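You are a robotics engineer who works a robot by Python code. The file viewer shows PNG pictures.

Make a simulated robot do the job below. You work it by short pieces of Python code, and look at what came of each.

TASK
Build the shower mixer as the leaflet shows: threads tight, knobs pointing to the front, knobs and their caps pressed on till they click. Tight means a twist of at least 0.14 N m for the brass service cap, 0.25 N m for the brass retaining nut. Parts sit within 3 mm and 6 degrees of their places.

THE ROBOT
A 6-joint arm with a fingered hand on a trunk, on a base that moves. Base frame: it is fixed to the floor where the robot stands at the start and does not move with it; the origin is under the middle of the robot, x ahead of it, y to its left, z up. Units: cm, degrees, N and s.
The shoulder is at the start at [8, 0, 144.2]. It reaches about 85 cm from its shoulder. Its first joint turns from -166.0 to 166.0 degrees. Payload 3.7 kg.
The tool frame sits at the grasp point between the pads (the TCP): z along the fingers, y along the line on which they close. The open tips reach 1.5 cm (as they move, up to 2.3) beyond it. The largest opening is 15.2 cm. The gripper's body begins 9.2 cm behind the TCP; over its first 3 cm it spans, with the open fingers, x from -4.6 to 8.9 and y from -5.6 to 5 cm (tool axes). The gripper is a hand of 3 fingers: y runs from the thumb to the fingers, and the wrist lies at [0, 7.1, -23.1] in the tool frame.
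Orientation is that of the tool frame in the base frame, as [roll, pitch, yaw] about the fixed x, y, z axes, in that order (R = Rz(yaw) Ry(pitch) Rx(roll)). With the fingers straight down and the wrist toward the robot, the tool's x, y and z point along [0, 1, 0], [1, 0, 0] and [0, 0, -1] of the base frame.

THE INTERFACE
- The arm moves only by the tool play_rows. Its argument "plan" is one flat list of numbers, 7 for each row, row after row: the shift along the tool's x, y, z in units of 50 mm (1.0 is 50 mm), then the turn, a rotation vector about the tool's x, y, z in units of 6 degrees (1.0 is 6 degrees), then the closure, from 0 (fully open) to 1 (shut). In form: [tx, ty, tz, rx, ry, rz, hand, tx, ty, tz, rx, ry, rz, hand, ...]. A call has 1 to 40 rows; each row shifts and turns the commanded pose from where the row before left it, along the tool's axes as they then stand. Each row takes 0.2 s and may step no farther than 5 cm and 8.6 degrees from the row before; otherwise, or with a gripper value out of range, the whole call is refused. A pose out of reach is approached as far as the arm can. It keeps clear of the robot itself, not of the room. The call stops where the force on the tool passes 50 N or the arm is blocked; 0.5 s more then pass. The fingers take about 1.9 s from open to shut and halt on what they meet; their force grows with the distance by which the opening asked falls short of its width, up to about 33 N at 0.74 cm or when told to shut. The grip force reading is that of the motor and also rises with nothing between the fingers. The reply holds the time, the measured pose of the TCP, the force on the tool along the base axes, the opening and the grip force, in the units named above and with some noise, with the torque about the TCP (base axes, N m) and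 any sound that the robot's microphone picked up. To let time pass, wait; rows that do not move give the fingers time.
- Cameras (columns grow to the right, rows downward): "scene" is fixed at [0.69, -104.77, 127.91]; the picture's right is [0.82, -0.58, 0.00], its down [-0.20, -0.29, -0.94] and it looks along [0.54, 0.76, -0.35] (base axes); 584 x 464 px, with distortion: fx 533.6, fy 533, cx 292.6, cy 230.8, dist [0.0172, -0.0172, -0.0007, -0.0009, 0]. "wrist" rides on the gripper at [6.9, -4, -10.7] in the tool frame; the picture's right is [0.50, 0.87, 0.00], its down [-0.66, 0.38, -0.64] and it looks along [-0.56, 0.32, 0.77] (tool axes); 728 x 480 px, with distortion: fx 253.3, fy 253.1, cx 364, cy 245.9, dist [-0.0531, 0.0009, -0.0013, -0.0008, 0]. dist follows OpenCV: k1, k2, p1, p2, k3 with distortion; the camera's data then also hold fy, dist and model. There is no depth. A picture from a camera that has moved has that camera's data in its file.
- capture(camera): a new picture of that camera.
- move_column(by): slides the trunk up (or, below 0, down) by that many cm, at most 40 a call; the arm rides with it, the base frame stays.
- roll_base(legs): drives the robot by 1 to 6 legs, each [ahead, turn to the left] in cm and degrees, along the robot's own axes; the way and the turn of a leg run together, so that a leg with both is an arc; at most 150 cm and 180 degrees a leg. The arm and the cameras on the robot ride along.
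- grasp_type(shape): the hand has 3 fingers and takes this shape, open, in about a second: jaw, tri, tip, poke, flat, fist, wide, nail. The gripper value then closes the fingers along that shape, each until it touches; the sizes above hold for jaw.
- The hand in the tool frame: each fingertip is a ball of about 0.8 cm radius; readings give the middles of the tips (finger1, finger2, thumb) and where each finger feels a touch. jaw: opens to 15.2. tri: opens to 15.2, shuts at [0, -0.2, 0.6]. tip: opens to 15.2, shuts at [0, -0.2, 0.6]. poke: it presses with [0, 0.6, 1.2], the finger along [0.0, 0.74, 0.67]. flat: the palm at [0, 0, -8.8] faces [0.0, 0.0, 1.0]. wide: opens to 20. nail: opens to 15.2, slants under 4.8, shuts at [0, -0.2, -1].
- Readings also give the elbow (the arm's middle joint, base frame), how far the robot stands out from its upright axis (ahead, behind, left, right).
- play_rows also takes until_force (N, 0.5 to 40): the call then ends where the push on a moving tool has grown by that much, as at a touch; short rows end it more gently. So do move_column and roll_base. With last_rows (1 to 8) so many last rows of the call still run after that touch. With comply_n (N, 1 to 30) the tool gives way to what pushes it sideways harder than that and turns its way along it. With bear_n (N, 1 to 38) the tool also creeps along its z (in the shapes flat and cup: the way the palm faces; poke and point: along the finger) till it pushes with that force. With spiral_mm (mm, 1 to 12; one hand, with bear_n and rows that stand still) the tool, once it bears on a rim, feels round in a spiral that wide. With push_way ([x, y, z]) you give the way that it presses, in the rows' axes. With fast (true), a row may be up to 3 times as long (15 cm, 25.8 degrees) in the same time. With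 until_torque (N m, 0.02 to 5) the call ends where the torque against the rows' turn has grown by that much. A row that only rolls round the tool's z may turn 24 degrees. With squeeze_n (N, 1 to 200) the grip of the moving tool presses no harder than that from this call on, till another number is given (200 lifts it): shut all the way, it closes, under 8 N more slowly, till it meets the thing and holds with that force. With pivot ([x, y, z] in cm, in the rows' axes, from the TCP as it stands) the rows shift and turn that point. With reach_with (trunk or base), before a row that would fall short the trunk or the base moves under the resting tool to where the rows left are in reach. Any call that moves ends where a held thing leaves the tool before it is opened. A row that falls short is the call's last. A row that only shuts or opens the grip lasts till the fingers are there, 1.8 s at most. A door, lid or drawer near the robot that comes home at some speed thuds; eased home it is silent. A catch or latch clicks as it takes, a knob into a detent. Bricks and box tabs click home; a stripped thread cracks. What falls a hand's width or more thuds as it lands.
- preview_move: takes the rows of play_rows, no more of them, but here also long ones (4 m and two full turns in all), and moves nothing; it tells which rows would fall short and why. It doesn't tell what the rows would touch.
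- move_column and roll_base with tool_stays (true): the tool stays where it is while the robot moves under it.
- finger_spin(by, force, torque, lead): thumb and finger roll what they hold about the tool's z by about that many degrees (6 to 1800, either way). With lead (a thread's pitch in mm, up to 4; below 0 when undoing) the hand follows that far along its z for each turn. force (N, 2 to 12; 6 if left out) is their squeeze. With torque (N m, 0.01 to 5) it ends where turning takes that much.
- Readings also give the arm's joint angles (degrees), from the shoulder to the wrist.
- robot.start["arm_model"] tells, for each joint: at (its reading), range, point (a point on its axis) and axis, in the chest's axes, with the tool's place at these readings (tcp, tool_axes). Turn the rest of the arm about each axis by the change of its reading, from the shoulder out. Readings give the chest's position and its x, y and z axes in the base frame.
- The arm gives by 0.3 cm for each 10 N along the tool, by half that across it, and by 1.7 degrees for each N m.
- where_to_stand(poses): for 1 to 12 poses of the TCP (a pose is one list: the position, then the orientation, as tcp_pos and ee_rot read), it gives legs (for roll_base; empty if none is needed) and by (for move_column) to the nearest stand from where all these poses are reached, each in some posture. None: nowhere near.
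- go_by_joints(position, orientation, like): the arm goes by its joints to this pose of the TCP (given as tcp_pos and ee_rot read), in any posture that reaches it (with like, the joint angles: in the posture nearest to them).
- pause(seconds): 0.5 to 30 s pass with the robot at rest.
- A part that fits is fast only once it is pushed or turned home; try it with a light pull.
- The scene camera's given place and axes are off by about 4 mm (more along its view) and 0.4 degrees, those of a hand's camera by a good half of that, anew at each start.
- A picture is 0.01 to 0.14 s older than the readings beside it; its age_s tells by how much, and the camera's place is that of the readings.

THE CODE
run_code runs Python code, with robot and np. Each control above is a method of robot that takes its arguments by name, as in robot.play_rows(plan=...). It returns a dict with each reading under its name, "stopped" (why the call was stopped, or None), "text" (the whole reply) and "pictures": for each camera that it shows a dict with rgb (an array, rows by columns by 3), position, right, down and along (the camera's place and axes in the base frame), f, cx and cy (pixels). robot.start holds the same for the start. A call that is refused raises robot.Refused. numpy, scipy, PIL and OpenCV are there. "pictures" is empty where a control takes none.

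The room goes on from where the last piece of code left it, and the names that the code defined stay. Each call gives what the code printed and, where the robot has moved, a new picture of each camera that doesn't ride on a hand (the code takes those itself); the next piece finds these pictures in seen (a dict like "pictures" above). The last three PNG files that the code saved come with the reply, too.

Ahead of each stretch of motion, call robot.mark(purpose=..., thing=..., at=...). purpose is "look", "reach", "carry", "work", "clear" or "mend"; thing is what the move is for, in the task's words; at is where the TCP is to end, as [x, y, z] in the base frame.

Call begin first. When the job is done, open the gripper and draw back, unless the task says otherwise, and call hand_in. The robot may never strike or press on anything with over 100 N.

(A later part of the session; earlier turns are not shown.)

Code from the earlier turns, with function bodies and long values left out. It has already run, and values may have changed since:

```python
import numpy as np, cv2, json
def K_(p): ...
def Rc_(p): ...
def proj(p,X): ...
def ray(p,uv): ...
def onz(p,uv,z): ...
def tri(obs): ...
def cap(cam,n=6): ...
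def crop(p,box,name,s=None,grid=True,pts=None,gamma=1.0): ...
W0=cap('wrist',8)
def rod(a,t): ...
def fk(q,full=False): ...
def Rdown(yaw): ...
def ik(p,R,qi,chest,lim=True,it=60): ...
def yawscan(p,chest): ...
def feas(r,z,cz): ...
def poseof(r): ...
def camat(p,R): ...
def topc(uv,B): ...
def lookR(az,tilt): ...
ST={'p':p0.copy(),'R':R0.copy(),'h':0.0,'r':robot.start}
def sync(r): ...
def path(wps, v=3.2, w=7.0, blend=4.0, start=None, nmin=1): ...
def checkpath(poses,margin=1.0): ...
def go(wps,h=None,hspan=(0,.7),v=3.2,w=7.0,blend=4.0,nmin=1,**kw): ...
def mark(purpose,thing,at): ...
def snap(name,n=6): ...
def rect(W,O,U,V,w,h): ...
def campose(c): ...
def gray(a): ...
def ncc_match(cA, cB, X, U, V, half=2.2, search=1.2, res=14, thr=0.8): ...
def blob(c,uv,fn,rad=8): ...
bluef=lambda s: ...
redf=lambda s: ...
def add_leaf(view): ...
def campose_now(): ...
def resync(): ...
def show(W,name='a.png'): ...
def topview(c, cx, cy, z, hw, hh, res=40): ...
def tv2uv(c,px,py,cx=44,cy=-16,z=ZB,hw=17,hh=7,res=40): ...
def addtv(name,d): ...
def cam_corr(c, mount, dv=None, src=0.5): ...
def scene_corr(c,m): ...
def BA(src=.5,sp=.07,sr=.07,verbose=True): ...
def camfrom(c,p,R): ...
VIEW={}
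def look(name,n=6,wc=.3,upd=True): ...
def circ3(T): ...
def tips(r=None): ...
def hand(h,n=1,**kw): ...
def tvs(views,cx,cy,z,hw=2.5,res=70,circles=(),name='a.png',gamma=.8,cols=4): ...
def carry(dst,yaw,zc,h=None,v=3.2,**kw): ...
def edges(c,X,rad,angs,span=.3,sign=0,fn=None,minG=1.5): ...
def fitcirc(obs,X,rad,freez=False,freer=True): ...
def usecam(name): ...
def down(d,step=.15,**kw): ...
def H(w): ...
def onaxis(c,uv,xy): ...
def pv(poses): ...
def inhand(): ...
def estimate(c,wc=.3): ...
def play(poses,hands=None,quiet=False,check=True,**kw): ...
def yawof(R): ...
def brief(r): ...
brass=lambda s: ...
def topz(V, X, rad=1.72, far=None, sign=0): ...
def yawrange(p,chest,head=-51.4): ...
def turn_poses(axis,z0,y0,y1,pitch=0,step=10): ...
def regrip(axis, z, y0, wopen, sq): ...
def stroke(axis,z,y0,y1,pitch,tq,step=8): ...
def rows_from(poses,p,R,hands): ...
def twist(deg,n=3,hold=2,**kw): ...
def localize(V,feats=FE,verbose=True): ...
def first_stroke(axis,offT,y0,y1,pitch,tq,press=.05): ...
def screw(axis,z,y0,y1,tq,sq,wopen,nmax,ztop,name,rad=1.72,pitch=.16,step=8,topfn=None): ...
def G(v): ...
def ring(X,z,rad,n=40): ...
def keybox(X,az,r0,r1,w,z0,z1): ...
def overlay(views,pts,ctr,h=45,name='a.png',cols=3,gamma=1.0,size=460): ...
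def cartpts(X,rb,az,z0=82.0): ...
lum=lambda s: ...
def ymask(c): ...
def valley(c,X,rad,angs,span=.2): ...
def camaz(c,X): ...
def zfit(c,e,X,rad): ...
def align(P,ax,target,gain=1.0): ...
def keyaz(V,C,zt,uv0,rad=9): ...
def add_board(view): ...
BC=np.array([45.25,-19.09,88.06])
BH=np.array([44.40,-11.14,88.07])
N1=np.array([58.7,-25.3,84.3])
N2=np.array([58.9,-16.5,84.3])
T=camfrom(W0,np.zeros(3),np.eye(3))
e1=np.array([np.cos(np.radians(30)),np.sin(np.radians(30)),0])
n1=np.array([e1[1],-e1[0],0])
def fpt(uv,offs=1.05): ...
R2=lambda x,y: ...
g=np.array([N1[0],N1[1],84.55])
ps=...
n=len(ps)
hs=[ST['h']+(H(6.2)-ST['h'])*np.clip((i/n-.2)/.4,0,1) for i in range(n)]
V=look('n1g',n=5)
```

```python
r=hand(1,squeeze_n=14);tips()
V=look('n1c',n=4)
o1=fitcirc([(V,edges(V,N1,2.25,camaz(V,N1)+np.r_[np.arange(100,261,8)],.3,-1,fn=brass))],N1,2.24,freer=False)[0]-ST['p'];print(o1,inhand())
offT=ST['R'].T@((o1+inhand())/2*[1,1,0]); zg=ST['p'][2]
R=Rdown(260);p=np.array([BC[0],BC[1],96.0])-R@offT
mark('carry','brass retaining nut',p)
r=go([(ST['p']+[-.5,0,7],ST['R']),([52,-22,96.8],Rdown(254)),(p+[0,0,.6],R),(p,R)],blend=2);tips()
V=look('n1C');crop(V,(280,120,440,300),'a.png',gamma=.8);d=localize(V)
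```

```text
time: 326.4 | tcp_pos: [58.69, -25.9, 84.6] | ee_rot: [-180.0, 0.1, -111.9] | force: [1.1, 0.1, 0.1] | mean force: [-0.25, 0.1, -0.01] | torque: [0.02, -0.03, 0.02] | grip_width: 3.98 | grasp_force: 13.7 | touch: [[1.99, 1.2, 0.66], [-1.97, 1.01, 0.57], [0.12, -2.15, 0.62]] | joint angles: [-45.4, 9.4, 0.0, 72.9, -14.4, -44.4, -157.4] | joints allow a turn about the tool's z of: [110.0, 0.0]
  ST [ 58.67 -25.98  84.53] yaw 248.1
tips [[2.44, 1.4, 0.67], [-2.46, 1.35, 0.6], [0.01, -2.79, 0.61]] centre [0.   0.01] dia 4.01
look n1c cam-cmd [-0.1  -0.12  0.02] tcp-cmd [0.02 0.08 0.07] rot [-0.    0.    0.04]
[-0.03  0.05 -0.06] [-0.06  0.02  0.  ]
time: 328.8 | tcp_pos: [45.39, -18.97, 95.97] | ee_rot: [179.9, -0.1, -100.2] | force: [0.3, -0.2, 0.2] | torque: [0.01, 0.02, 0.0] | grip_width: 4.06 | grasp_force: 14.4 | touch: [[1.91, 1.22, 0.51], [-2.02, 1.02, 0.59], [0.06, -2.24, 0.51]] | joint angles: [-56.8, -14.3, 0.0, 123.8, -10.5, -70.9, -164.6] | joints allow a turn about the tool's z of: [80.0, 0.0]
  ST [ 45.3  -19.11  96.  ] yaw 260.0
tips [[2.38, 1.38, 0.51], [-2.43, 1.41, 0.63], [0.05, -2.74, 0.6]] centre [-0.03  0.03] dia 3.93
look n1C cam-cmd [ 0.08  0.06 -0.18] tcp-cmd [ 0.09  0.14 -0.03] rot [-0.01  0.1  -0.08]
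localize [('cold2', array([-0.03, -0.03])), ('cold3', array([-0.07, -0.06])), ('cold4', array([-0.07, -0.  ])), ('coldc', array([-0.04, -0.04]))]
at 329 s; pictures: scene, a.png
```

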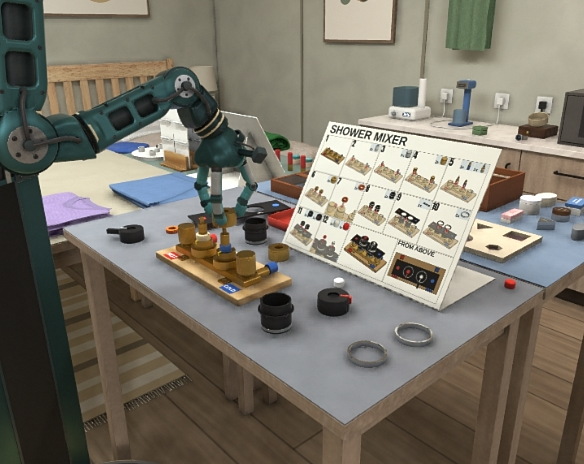

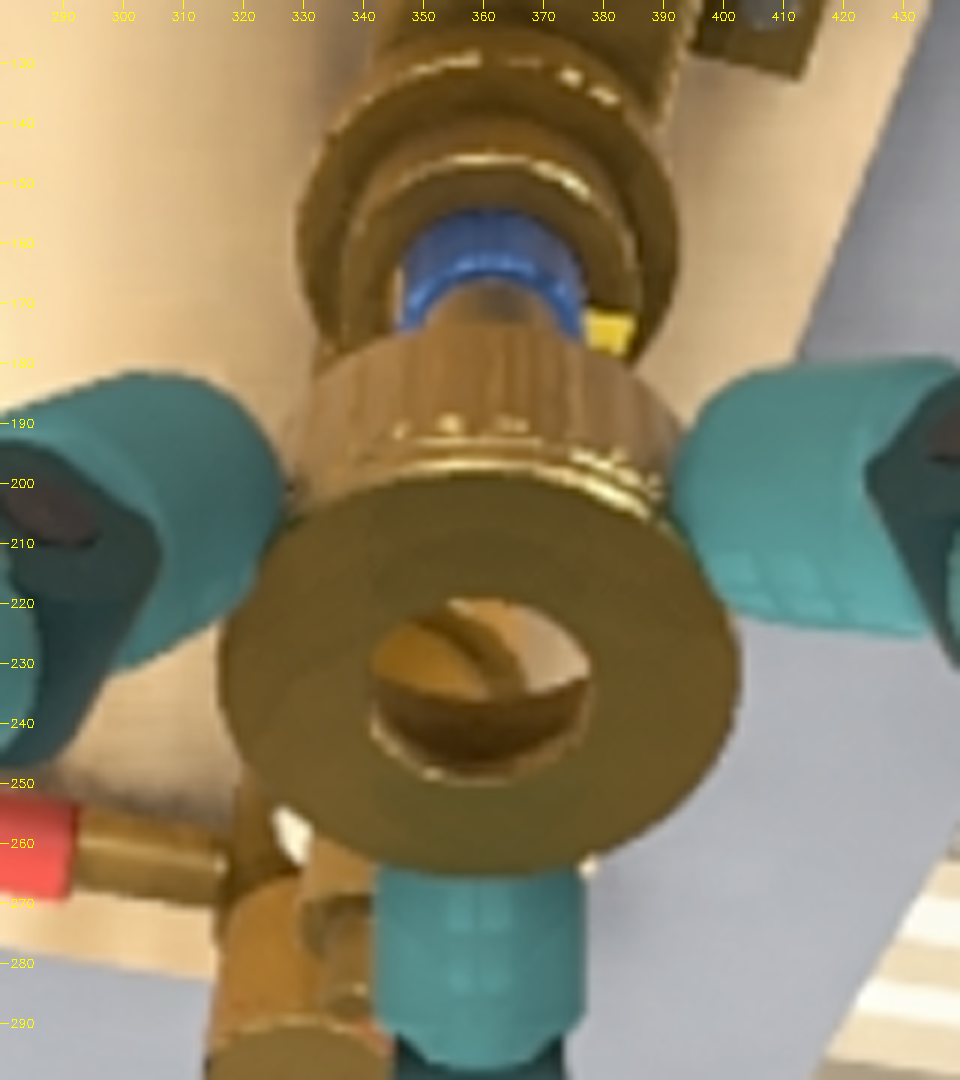

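```python
ST['p']=ST['p']+d
t=np.array([BC[0],BC[1],0])-R@offT
mark('carry','brass retaining nut',[t[0],t[1],90.4])
r=go([([t[0],t[1],94.8],R),([t[0],t[1],89.6],R)],v=.5,blend=.3,until_force=5)
V=look('n1C2',n=4,upd=False);crop(V,(280,120,440,300),'a.png',gamma=.8)
```

```text
time: 332.4 | tcp_pos: [45.26, -19.12, 90.12] | ee_rot: [179.9, 0.0, -100.2] | force: [0.3, -1.1, 1.4] | torque: [0.0, 0.03, 0.02] | grip_width: 4.11 | grasp_force: 13.8 | touch: [[1.87, 1.25, 0.52], [-2.02, 1.0, 0.64], [0.09, -2.19, 0.46]] | joint angles: [-56.6, -15.3, 0.0, 111.5, -11.5, -57.9, -162.0] | joints allow a turn about the tool's z of: [90.0, 0.0] | stopped in row 15: the force on the tool changed by as much as was asked; the commanded pose now lies on the row's line, as far along as the tool got
  ST [ 45.3  -19.11  90.05] yaw 260.0
look n1C2 cam-cmd [-0.07 -0.02 -0.04] tcp-cmd [-0.04 -0.01  0.07] rot [ 0.04  0.09 -0.07]
at 332 s; pictures: scene, a.png
```

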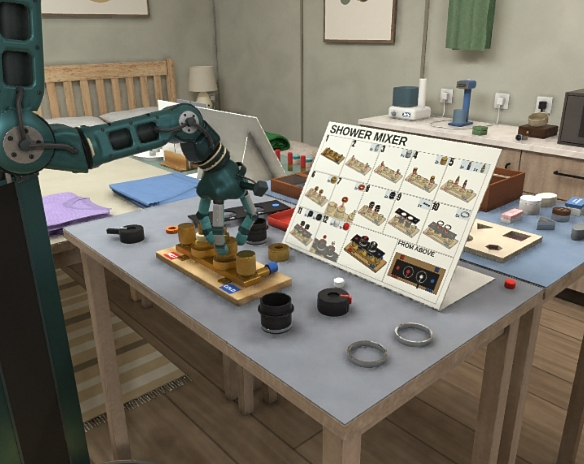

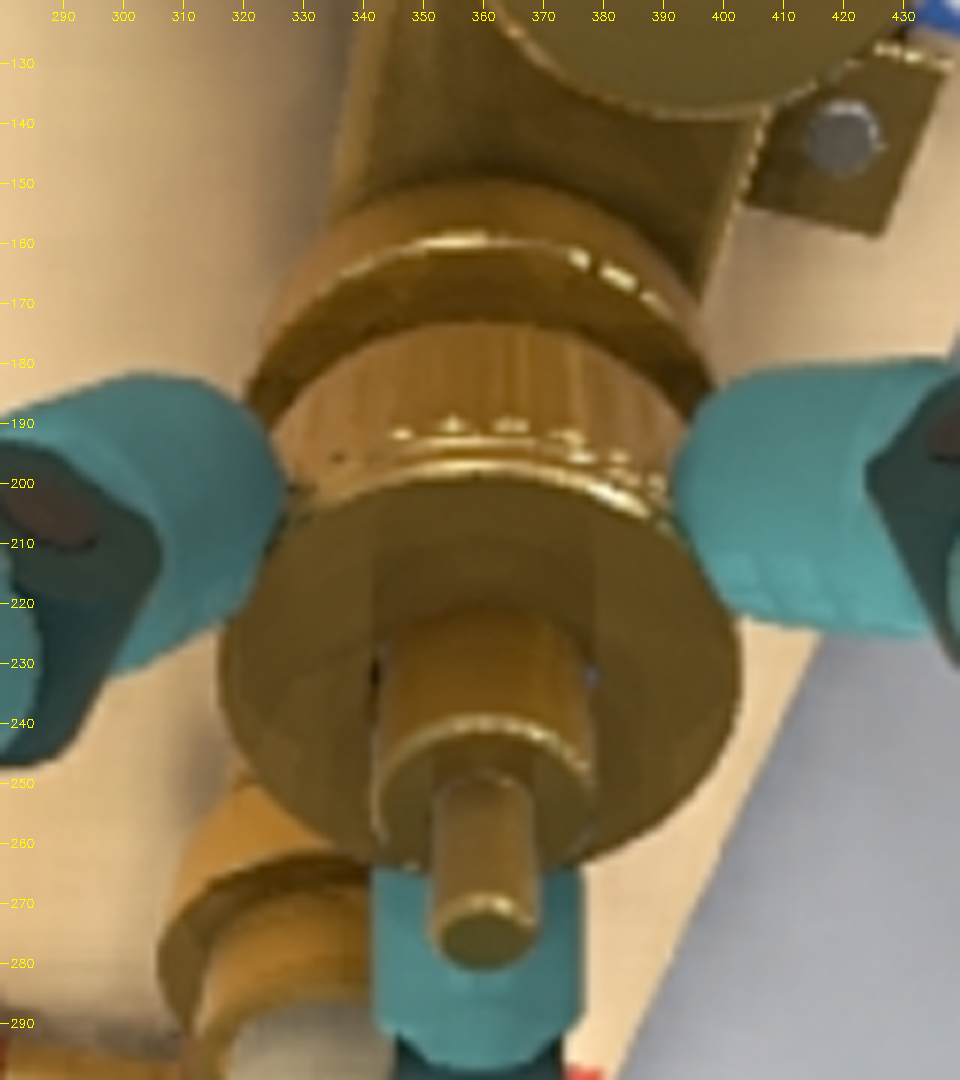

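```python
def regrip(axis,z,y0,wopen,sq,hop=0):
    ya=yawof(ST['R']); ya+=360*round((y0-45-ya)/360)
    if ST['h']>H(wopen)+.02: hand(H(wopen),quiet=True)
    A=np.array([axis[0],axis[1],z+hop])
    n=int(np.ceil((y0-ya-11)/17))
    ps=[(A,Rdown(ya+4))]+[(A,Rdown(ya+4+(y0-ya-11)*(i+1)/n)) for i in range(n)]+[(A-[0,0,hop],Rdown(y0))]
    play(ps,[H(wopen)]*len(ps),quiet=True)
    return hand(1,squeeze_n=sq,quiet=True)
def nuttop(V,X,rad=2.24,sign=-1):
    az=np.degrees(np.arctan2(V['along'][1],V['along'][0]))
    e=edges(V,X,rad,az+np.r_[np.arange(-85,-40,5),np.arange(45,90,5)],.3,0,fn=brass)
    e=edges(V,X,rad-.08,az+180+np.arange(-30,31,5),.3,1)
    return zfit(V,e,X,rad-.16)
def screw(axis,z,y0,y1,tq,sq,wopen,nmax,ztop,name,rad=1.72,pitch=.15,step=8,topfn=None,hop=0):
    for i in range(nmax):
        r=regrip(axis,z,y0,wopen,sq,hop)
        r=stroke(axis,z,y0,y1,pitch if step<=8 else 0,tq,step); dz=pitch*(y0-y1)/360; z-=dz; ztop-=dz
        c=snap(name,3); p,R=estimate(c,.4); V=VIEW[name]=camfrom(c,p,R); dd=localize(V,verbose=False)
        try: print('   top',round((topfn or topz)(V,np.array([axis[0],axis[1],ztop])-dd,rad,sign=-1),2),'pose err',p+dd-ST['p'])
        except Exception as e: print('   top ?',e)
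        if r['stopped'] or 'sound' in r['text'] or abs(r['torque'][2])>tq*.7 or np.linalg.norm(r['force'])>9: print(brief(r));break
    return z,V,r
mark('work','brass retaining nut',[BC[0],BC[1],89.6])
print(checkpath(turn_poses(BC,90,260,167)))
r=first_stroke(BC,offT,260,167,.15,.3)
V=look('n1C3',n=4,upd=False);dd=localize(V,verbose=False);print(dd,nuttop(V,np.array([BC[0],BC[1],89.95])-dd),V['tool'][0]+dd-ST['p'])
z,V,r=screw(BC,89.93,261,167,.3,14,5.2,2,89.95,'n1C4',rad=2.24,step=12,topfn=nuttop,hop=.5)
crop(V,(280,120,440,300),'a.png',gamma=.8);
```

```text
(np.float64(2.8), (10, array([ -66.,    0.,   96.,  -38., -112.,  -73.])))
time: 335.6 | tcp_pos: [45.22, -19.16, 90.07] | ee_rot: [179.9, 0.2, 166.8] | force: [-1.7, 0.3, 3.8] | torque: [0.0, 0.0, 0.06] | grip_width: 4.1 | grasp_force: 13.4 | touch: [[1.91, 1.13, 0.45], [-2.04, 0.97, 0.6], [0.1, -2.17, 0.5]] | joint angles: [-66.0, 0.1, 0.0, 96.5, -38.2, -112.4, -72.3] | joints allow a turn about the tool's z of: [0.0, -100.0]
  ST [ 45.22 -19.14  89.96] yaw 167.0
look n1C3 cam-cmd [-0.07  0.14 -0.01] tcp-cmd [-0.   -0.02  0.11] rot [-0.03 -0.24 -0.17]
[ 0.05 -0.08  0.  ] 89.81438724476315 [ 0.02 -0.02  0.02]
t 342.8 yaw 166.6 z 89.89 F [-1.4, -2.4, -0.7] T [-0.01, 0.01, 0.06] grip 14.0 4.09 None []
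   top 89.92 pose err [ 0.02 -0.1  -0.01]
t 349.3 yaw 166.6 z 90.03 F [-0.6, -1.8, 0.3] T [0.01, 0.0, 0.05] grip 13.7 4.04 None []
   top 89.88 pose err [ 0.05 -0.09 -0.01]
at 349 s; pictures: scene, a.png
```

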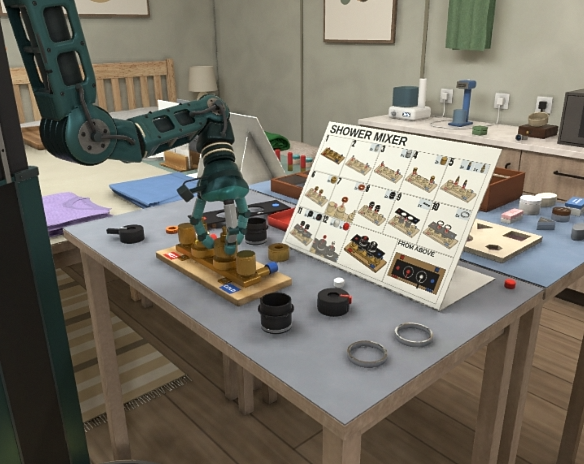

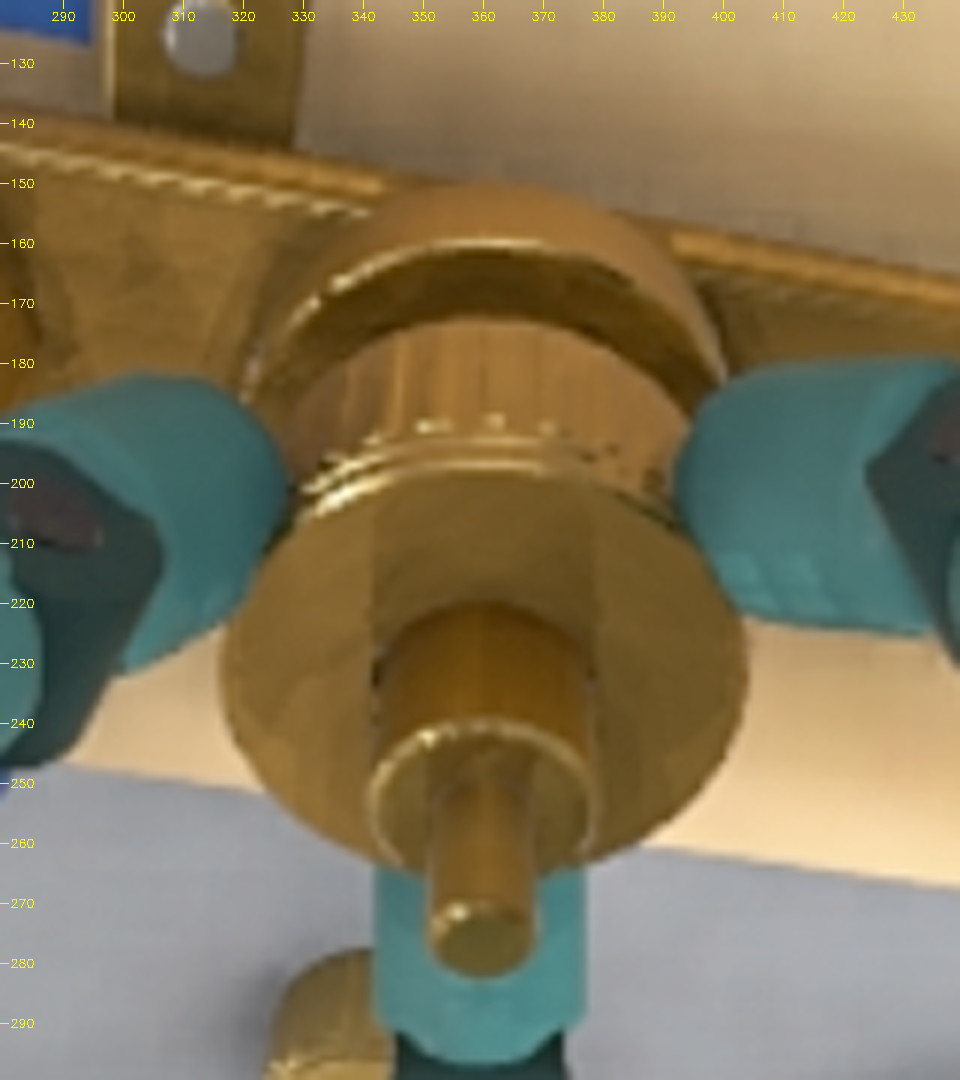

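```python
ax1=BC+[0,-.03,0]
z,V,r=screw(ax1,z,261,167,.3,14,5.2,7,89.88,'n1C4',rad=2.24,step=12,topfn=nuttop,hop=.5)
crop(V,(280,120,440,300),'a.png',gamma=.8);
```

```text
t 355.7 yaw 166.7 z 89.81 F [-1.2, -0.3, 0.3] T [-0.02, 0.01, 0.02] grip 13.8 4.02 None []
   top 89.86 pose err [-0.05 -0.1  -0.07]
t 363.2 yaw 167.0 z 89.83 F [-1.0, -1.3, -0.6] T [-0.01, 0.02, 0.05] grip 14.1 4.06 None []
   top 89.82 pose err [-0.01 -0.08 -0.06]
t 370.8 yaw 167.0 z 89.73 F [-2.5, 0.1, 0.4] T [-0.06, 0.05, 0.02] grip 14.3 4.13 None []
   top 89.79 pose err [-0.02 -0.02 -0.05]
t 378.9 yaw 167.0 z 89.61 F [-1.9, -1.6, -2.7] T [0.05, 0.03, 0.04] grip 13.9 4.01 None []
   top 89.72 pose err [-0.05 -0.05 -0.08]
t 386.9 yaw 166.9 z 89.69 F [-3.0, -0.8, 0.3] T [0.01, 0.09, 0.07] grip 14.3 4.09 None []
   top 89.51 pose err [-0.   -0.09 -0.08]
t 394.4 yaw 167.0 z 89.64 F [-2.0, -2.7, 0.6] T [0.02, 0.01, 0.04] grip 13.4 4.14 None []
   top 89.63 pose err [-0.03 -0.16 -0.11]
t 401.0 yaw 166.6 z 89.62 F [-1.9, -0.2, 1.2] T [-0.01, 0.01, 0.03] grip 13.3 4.12 None []
   top 89.67 pose err [-0.04 -0.1  -0.03]
at 401 s; pictures: scene, a.png
```

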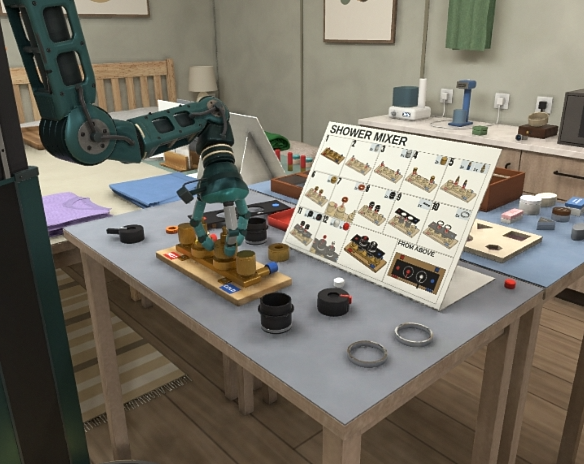

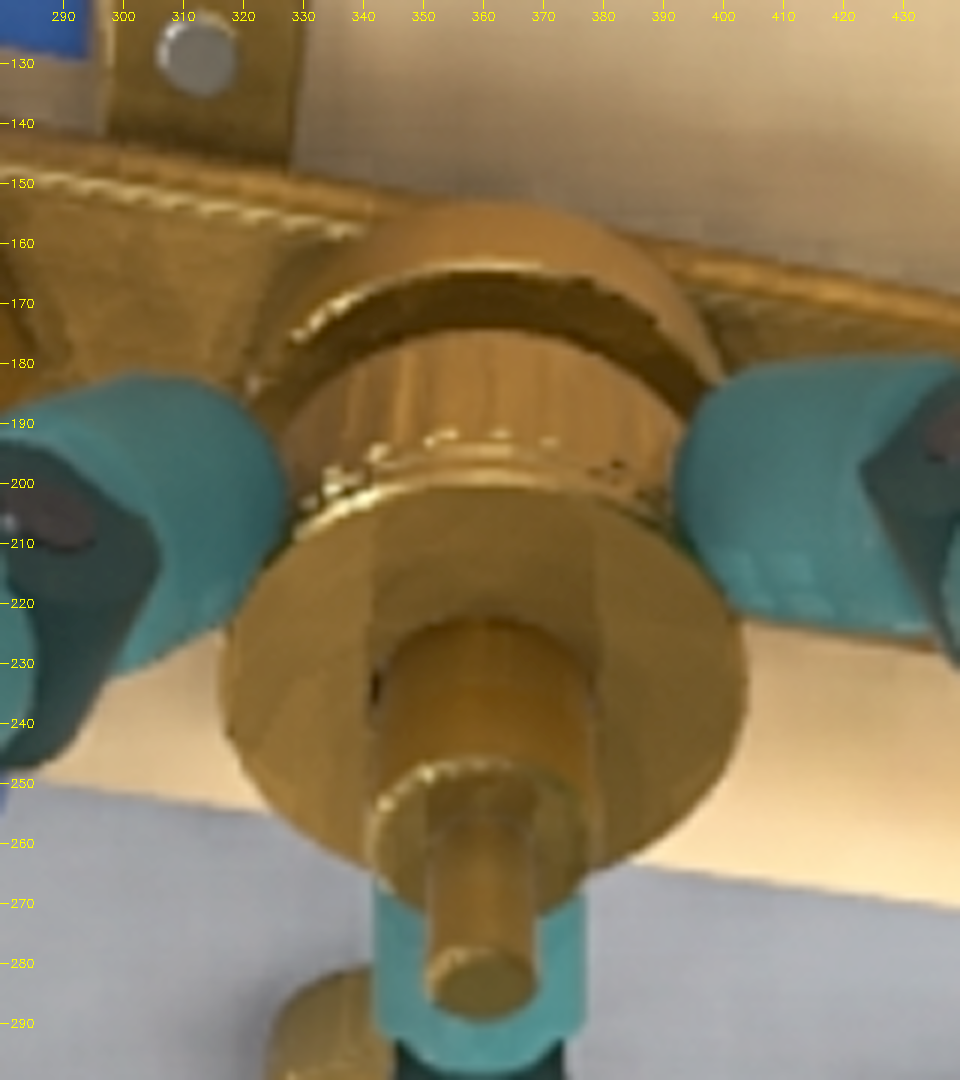

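```python
z,V,r=screw(ax1,z+.1,261,167,.28,14,5.2,3,89.65,'n1C4',rad=2.24,step=8,topfn=nuttop,hop=.5)
crop(V,(280,120,440,300),'a.png',gamma=.8);
```

```text
t 408.5 yaw 167.1 z 89.7 F [-3.0, -0.5, 0.1] T [0.06, 0.05, 0.05] grip 14.1 3.95 None []
   top 89.58 pose err [-0.09 -0.08 -0.05]
t 415.7 yaw 167.6 z 89.68 F [-1.6, -1.9, 0.0] T [-0.03, 0.02, 0.29] grip 14.5 4.05 None []
   top 89.51 pose err [-0.02 -0.11 -0.06]
time: 415.7 | tcp_pos: [45.21, -19.15, 89.68] | ee_rot: [-179.6, 0.1, 167.6] | force: [-1.6, -1.9, 0.0] | torque: [-0.03, 0.02, 0.29] | grip_width: 4.05 | grasp_force: 14.5 | touch: [[1.89, 1.08, 0.56], [-2.06, 1.11, 0.47], [-0.04, -2.03, 0.47]] | joint angles: [-66.3, 0.2, 0.0, 95.4, -38.4, -111.6, -72.3] | joints allow a turn about the tool's z of: [0.0, -100.0]
at 416 s; pictures: scene, a.png
```

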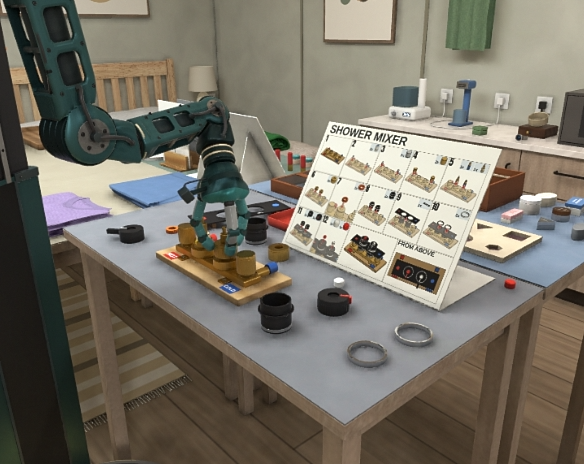

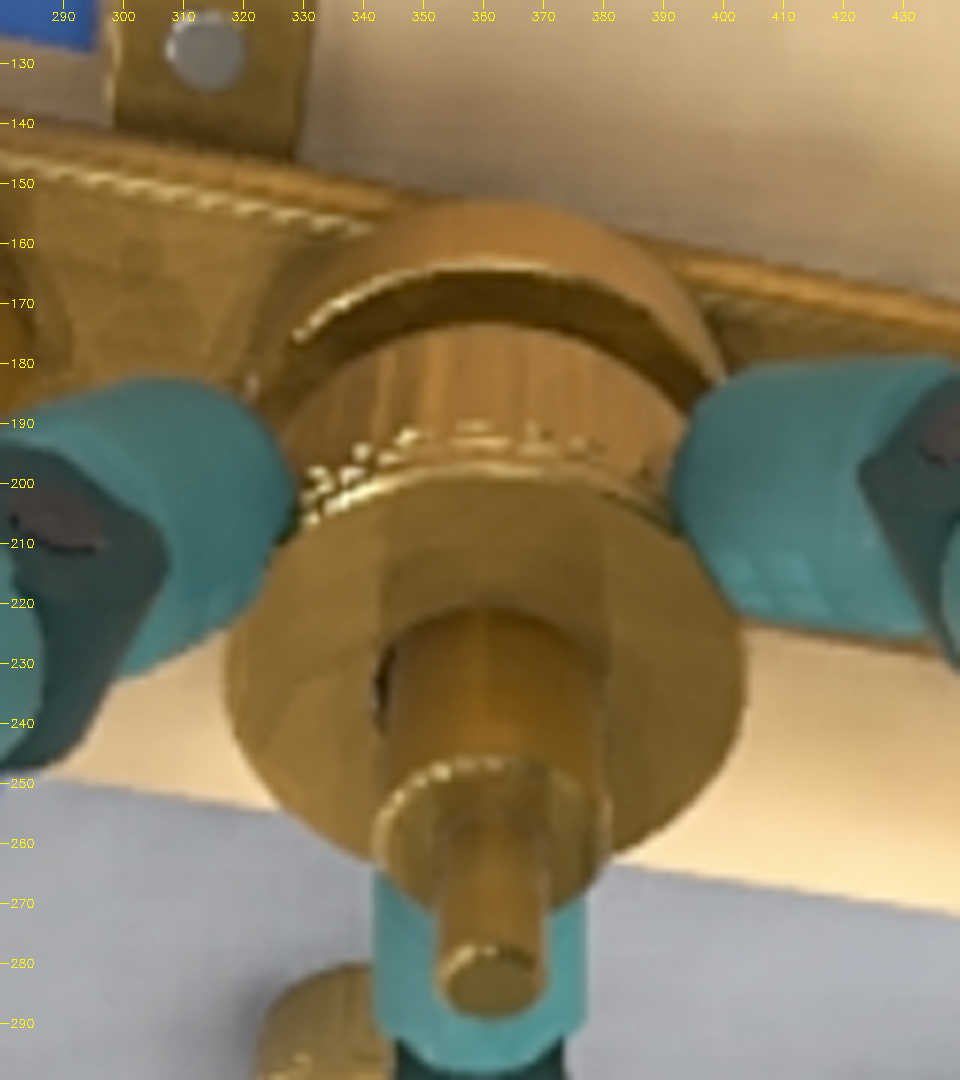

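```python
r=twist(2,n=2)
```

```text
twist 2 yaw 165.6 cmd 165.0 T [0.06, -0.01, 0.34] F [-1.36, -2.28, -0.1] 13.5 None []
at 417 s; pictures: scene
```

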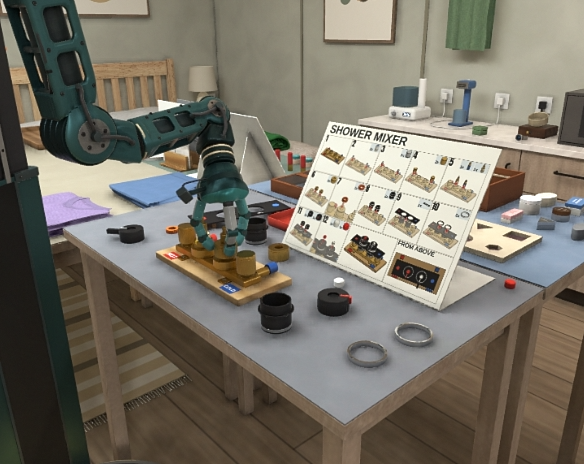

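```python
mark('clear','brass retaining nut',ST['p']+[0,0,5.5])
hand(H(5.3),quiet=True)
g=np.array([N2[0],N2[1],84.55]);a=ST['p'].copy()
ps=path([(a+[0,0,1.3],Rdown(171)),(a+[0,0,6.0],Rdown(193)),([52,-18,95.6],Rdown(208)),([g[0]-.6,g[1],91.5],Rdown(222)),(g,Rdown(222))],blend=1.8);print(checkpath(ps));pv(ps)
n=len(ps);hs=[ST['h']+(H(6.0)-ST['h'])*np.clip((i/n-.3)/.3,0,1) for i in range(n)]
mark('reach','brass retaining nut',g)
r=play(ps,hs)
V=look('n2g',n=5);crop(V,(280,140,440,300),'b.png',gamma=.8)
C=fitcirc([(V,edges(V,N2,2.25,range(0,360,10),.3,-1,fn=brass))],N2,2.25);print(C,ST['p'])
assert np.linalg.norm((C[0]-ST['p'])[:2])<.3
r=hand(1,squeeze_n=14);tips()
V=look('n2c',n=4)
o1=fitcirc([(V,edges(V,N2,2.25,camaz(V,N2)+np.r_[np.arange(100,261,8)],.3,-1,fn=brass))],N2,2.24,freer=False)[0]-ST['p'];print(o1,inhand())
offT=ST['R'].T@((o1+inhand())/2*[1,1,0])
R=Rdown(277);p=np.array([BH[0],BH[1],96.0])-R@offT
mark('carry','brass retaining nut',p)
r=go([(ST['p']+[-.5,0,6],ST['R']),([52,-13.5,96.8],Rdown(255)),(p+[0,0,.6],R),(p,R)],blend=2);tips()
V=look('n2H');crop(V,(280,120,440,300),'a.png',gamma=.8);d=localize(V)
```

```text
(np.float64(2.8), (0, array([ -66.,    0.,   96.,  -38., -112.,  -73.])))
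preview: every row is in reach
time: 420.8 | tcp_pos: [59.23, -16.76, 84.58] | ee_rot: [-180.0, -0.2, -137.9] | force: [0.1, -0.3, 0.8] | torque: [0.03, -0.02, -0.02] | grip_width: 6.09 | grasp_force: 0.1 | joint angles: [-64.2, 15.6, 0.0, 64.2, -38.8, -63.6, -106.8] | joints allow a turn about the tool's z of: [70.0, -40.0]
  ST [ 59.16 -16.83  84.55] yaw 222.0
look n2g cam-cmd [ 0.01 -0.02 -0.04] tcp-cmd [0.07 0.07 0.03] rot [-0.09  0.07  0.08]
(array([ 59.12, -16.92,  84.49]), 2.233, 0.008) [ 59.18 -16.83  84.54]
time: 422.2 | tcp_pos: [59.2, -16.78, 84.57] | ee_rot: [-180.0, -0.2, -138.0] | force: [0.7, 0.3, 0.8] | mean force: [0.17, 0.02, 0.28] | torque: [-0.03, 0.0, -0.01] | grip_width: 4.1 | grasp_force: 14.6 | touch: [[2.05, 1.09, 0.61], [-1.84, 1.13, 0.48], [-0.12, -2.23, 0.58]] | joint angles: [-64.2, 15.6, 0.0, 64.2, -38.8, -63.6, -106.8] | joints allow a turn about the tool's z of: [70.0, -40.0]
  ST [ 59.18 -16.83  84.54] yaw 222.1
tips [[2.52, 1.39, 0.67], [-2.46, 1.46, 0.5], [0.06, -2.73, 0.58]] centre [0.01 0.09] dia 4.05
look n2c cam-cmd [-0.03 -0.04 -0.03] tcp-cmd [0.02 0.05 0.03] rot [-0.03  0.   -0.01]
[-0.06  0.04 -0.03] [-0.1  0.1 -0. ]
time: 425.0 | tcp_pos: [44.41, -11.07, 95.91] | ee_rot: [179.9, 0.0, -83.1] | force: [-0.3, 0.0, -0.9] | torque: [0.0, 0.01, 0.0] | grip_width: 4.08 | grasp_force: 14.3 | touch: [[2.06, 1.13, 0.56], [-1.92, 1.09, 0.56], [0.02, -2.06, 0.49]] | joint angles: [-73.1, -13.7, 0.0, 123.1, -9.9, -70.7, -165.4] | joints allow a turn about the tool's z of: [80.0, 0.0]
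  ST [ 44.51 -11.11  96.  ] yaw 277.0
tips [[2.42, 1.39, 0.57], [-2.3, 1.48, 0.49], [0.06, -2.73, 0.58]] centre [0.03 0.02] dia 3.9
look n2H cam-cmd [-0.08 -0.   -0.08] tcp-cmd [-0.1   0.04 -0.09] rot [-0.03  0.09 -0.06]
localize [('cold4', array([-0.07,  0.03]))]
at 425 s; pictures: scene, b.png, a.png
```

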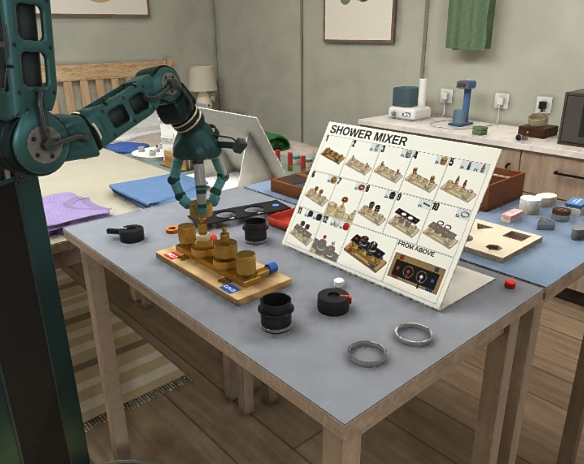

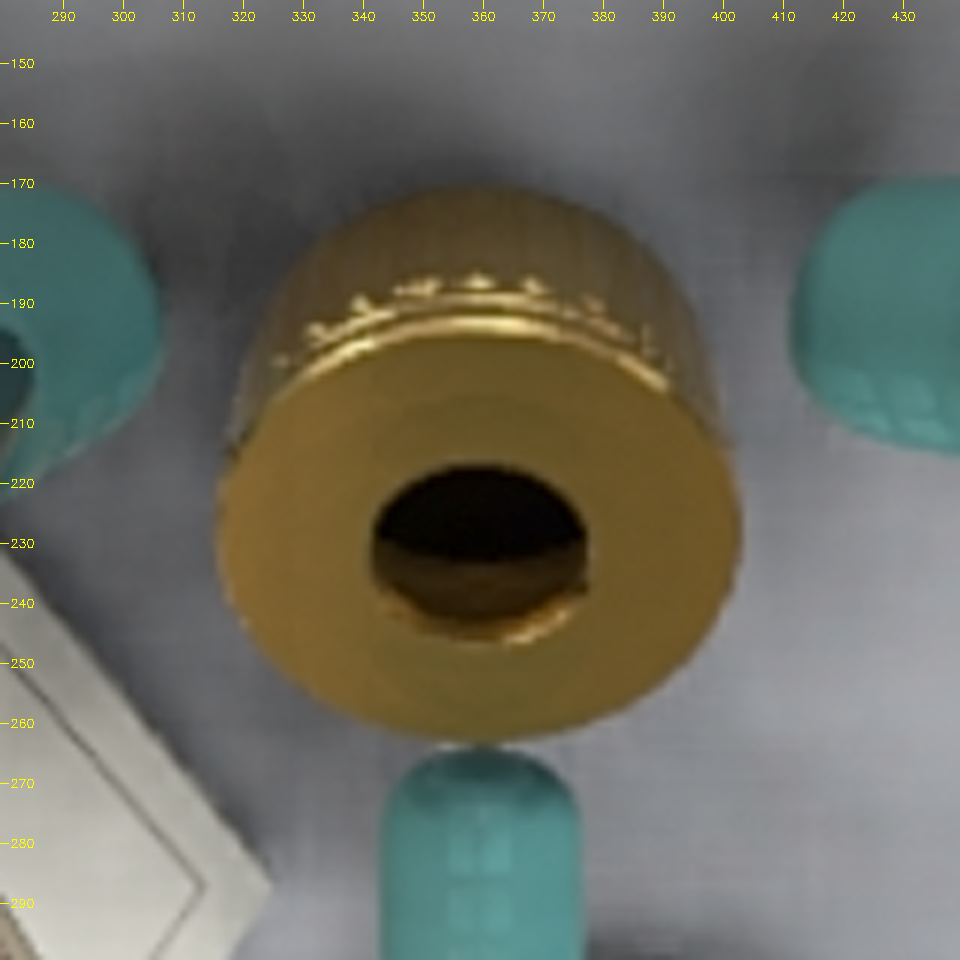

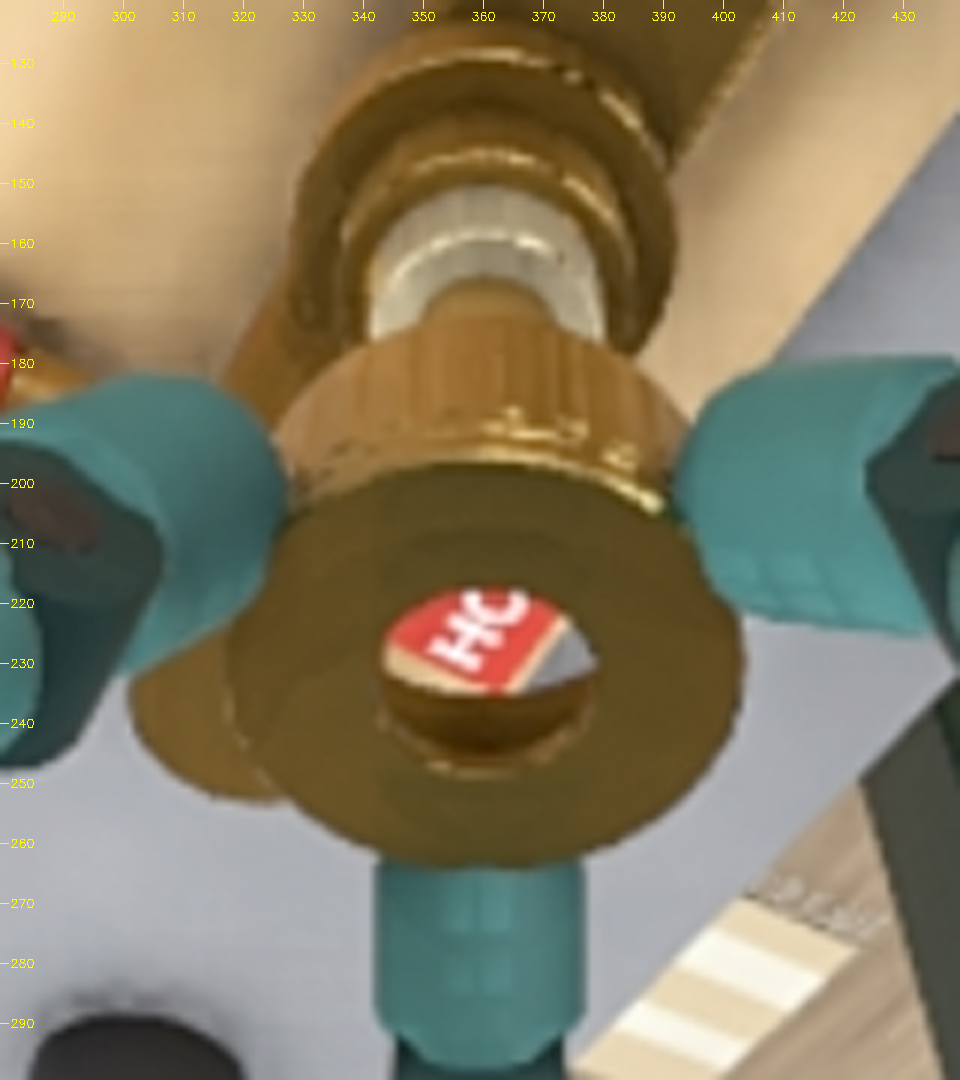

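```python
t=np.array([BH[0],BH[1],0])-R@offT
ST['p'][:2]=t[:2]-[.035,0]
mark('carry','brass retaining nut',[t[0],t[1],90.05])
r=go([([t[0],t[1],94.8],R),([t[0],t[1],89.6],R)],v=.5,blend=.3,until_force=5)
if ST['p'][2]<90.3:
    mark('work','brass retaining nut',[BH[0],BH[1],89.6])
    print(checkpath(turn_poses(BH,90,277,184)))
    r=first_stroke(BH,offT,277,184,.15,.3)
    V=look('n2H3',n=4,upd=False);dd=localize(V,verbose=False);print(dd,nuttop(V,np.array([BH[0],BH[1],89.95])-dd),V['tool'][0]+dd-ST['p'])
    z,V,r=screw(BH,89.95,278,184,.3,14,5.2,3,89.95,'n2H4',rad=2.24,step=12,topfn=nuttop,hop=.5)
else: V=look('n2H2',upd=False)
crop(V,(280,120,440,300),'a.png',gamma=.8);
```

```text
time: 428.6 | tcp_pos: [44.49, -11.05, 90.22] | ee_rot: [-179.9, 0.0, -83.0] | force: [-2.0, 1.7, 1.2] | torque: [-0.01, 0.01, 0.01] | grip_width: 4.08 | grasp_force: 14.2 | touch: [[2.06, 1.08, 0.5], [-1.95, 1.08, 0.52], [-0.01, -2.15, 0.48]] | joint angles: [-72.9, -14.7, 0.0, 111.1, -10.9, -57.6, -163.1] | joints allow a turn about the tool's z of: [100.0, 0.0] | stopped in row 15: the force on the tool changed by as much as was asked; the commanded pose now lies on the row's line, as far along as the tool got
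  ST [ 44.51 -11.11  90.13] yaw 277.0
(np.float64(3.1), (10, array([ -82.,    1.,   95.,  -38., -112.,  -73.])))
time: 431.7 | tcp_pos: [44.36, -11.15, 90.21] | ee_rot: [179.9, 0.1, -175.9] | force: [0.3, -0.4, 0.8] | torque: [0.0, 0.04, 0.04] | grip_width: 4.08 | grasp_force: 14.1 | touch: [[1.95, 1.09, 0.43], [-1.92, 1.11, 0.61], [-0.02, -2.06, 0.46]] | joint angles: [-82.2, 0.8, 0.0, 95.9, -38.3, -112.0, -73.3] | joints allow a turn about the tool's z of: [0.0, -90.0]
  ST [ 44.42 -11.25  90.04] yaw 184.0
look n2H3 cam-cmd [0.07 0.06 0.03] tcp-cmd [-0.06  0.1   0.17] rot [ 0.11 -0.11  0.06]
[-0.02 -0.01  0.  ] 89.95854490854832 [-0.    0.04  0.05]
t 438.4 yaw 184.0 z 90.0 F [-1.3, -2.7, 0.5] T [-0.04, -0.02, 0.08] grip 14.2 4.07 None []
   top 89.95 pose err [ 0.01 -0.16 -0.05]
t 445.6 yaw 184.2 z 89.9 F [-1.3, -1.6, 1.3] T [0.03, 0.02, 0.0] grip 14.0 4.1 None []
   top 89.88 pose err [ 0.02 -0.16 -0.06]
t 452.3 yaw 184.0 z 89.81 F [-1.3, -2.2, 0.5] T [-0.03, 0.03, 0.01] grip 14.3 4.15 None []
   top 89.85 pose err [ 0.03 -0.08 -0.03]
at 452 s; pictures: scene, a.png
```

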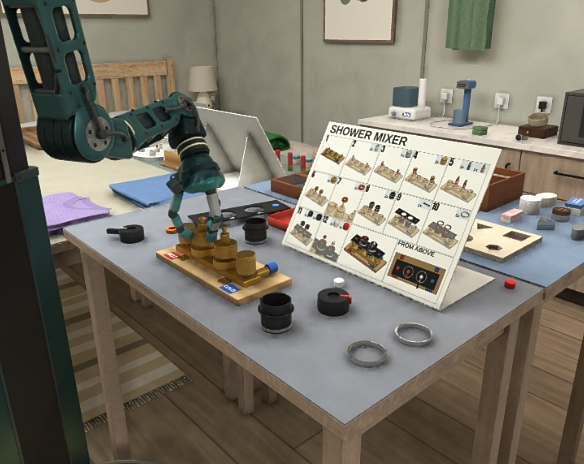

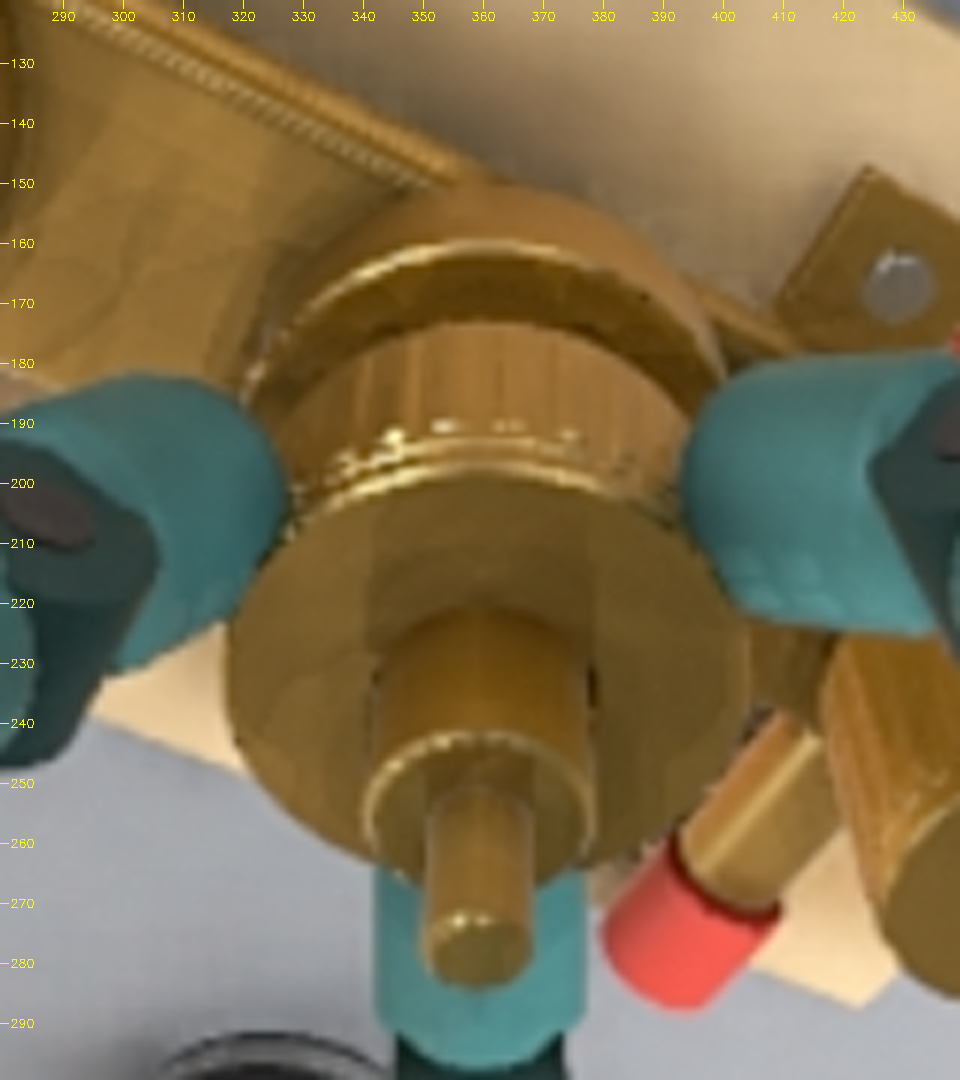

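```python
z,V,r=screw(BH,z+.04,278,184,.3,14,5.2,6,89.85,'n2H4',rad=2.24,step=12,topfn=nuttop,hop=.5)
if not r['stopped'] and abs(r['torque'][2])<.2: z,V,r=screw(BH,z+.05,278,184,.28,14,5.2,3,89.62,'n2H4',rad=2.24,step=8,topfn=nuttop,hop=.5)
crop(V,(280,120,440,300),'a.png',gamma=.8);
```

```text
t 459.2 yaw 184.0 z 89.76 F [0.0, -1.8, 0.1] T [-0.07, 0.05, 0.03] grip 14.0 4.14 None []
   top 89.82 pose err [ 0.02 -0.07 -0.09]
t 465.9 yaw 184.1 z 89.79 F [-0.3, -1.7, 0.1] T [-0.02, 0.05, 0.04] grip 14.4 4.15 None []
   top 89.79 pose err [ 0.02 -0.09 -0.06]
t 472.9 yaw 184.2 z 89.74 F [-1.8, -1.1, 0.1] T [0.01, 0.07, 0.06] grip 13.7 4.18 None []
   top 89.73 pose err [ 0.02 -0.13 -0.05]
t 479.6 yaw 184.0 z 89.66 F [0.2, -2.3, 0.5] T [-0.01, 0.01, 0.05] grip 13.8 3.94 None []
   top 89.68 pose err [ 0.01 -0.15 -0.1 ]
t 486.3 yaw 183.9 z 89.8 F [0.2, -2.9, -0.8] T [-0.04, -0.02, 0.07] grip 14.5 3.77 None []
   top 89.65 pose err [ 0.   -0.14 -0.04]
t 492.8 yaw 184.2 z 89.7 F [-1.5, -1.8, -0.6] T [0.0, 0.06, 0.02] grip 14.0 3.8 None []
   top 89.59 pose err [-0.   -0.12 -0.06]
t 500.0 yaw 184.2 z 89.48 F [-2.3, -1.0, -0.5] T [0.0, 0.04, 0.04] grip 14.5 3.83 None []
   top 89.52 pose err [ 0.03 -0.15 -0.08]
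t 507.3 yaw 184.6 z 89.68 F [-1.9, -1.6, 0.2] T [0.02, 0.06, 0.21] grip 13.9 3.96 None []
   top 89.47 pose err [ 0.01 -0.1  -0.02]
time: 507.3 | tcp_pos: [44.42, -11.13, 89.68] | ee_rot: [-179.9, 0.2, -175.4] | force: [-1.9, -1.6, 0.2] | torque: [0.02, 0.06, 0.21] | grip_width: 3.96 | grasp_force: 13.9 | touch: [[2.0, 1.1, 0.61], [-1.89, 1.06, 0.51], [0.03, -2.05, 0.61]] | joint angles: [-82.4, 0.8, 0.0, 94.8, -38.3, -110.9, -72.9] | joints allow a turn about the tool's z of: [0.0, -90.0]
at 507 s; pictures: scene, a.png
```

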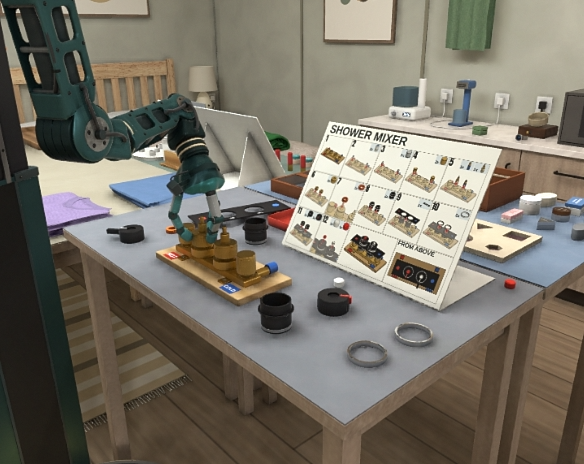

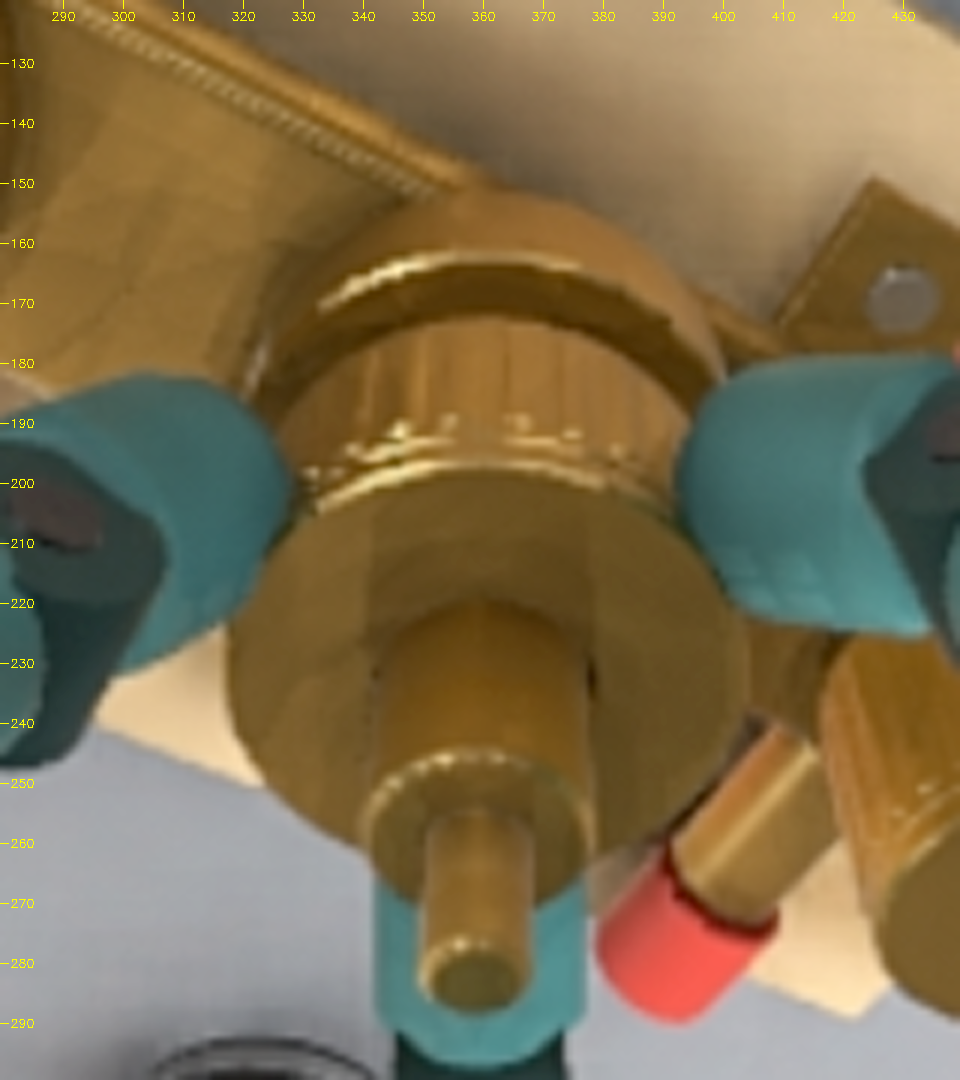

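```python
r=twist(4,n=3)
```

```text
twist 4 yaw 180.7 cmd 180.0 T [0.0, 0.06, 0.22] F [-1.07, -3.1, 0.16] 13.9 None []
at 508 s; pictures: scene
```

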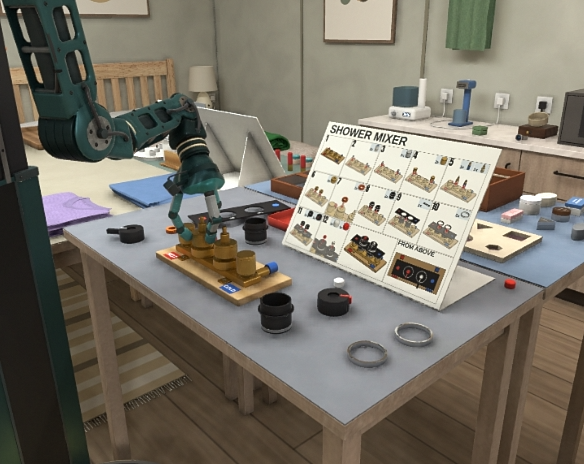

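```python
r=regrip(BH,89.45,224,5.2,18,0)
print(brief(r))
r=stroke(BH,89.45,224,184,0,.33,4)
```

```text
time: 511.9 | tcp_pos: [44.5, -10.88, 89.45] | ee_rot: [-179.9, 0.2, -135.7] | force: [0.4, 0.8, 0.6] | mean force: [-0.03, 0.01, 0.39] | torque: [-0.04, -0.01, 0.03] | grip_width: 4.1 | grasp_force: 17.7 | touch: [[2.05, 1.17, 0.65], [-1.78, 1.09, 0.62], [0.14, -2.36, 0.6]] | joint angles: [-83.8, -7.1, 0.0, 102.9, -39.1, -86.6, -102.9] | joints allow a turn about the tool's z of: [40.0, -50.0]
t 515.0 yaw 203.6 z 89.52 F [0.1, -1.3, -1.7] T [-0.02, -0.02, 0.2] grip 18.0 4.02 stopped in row 7: the torque grew by the amount asked; the commanded pose is now the measured one []
at 515 s; pictures: scene
```

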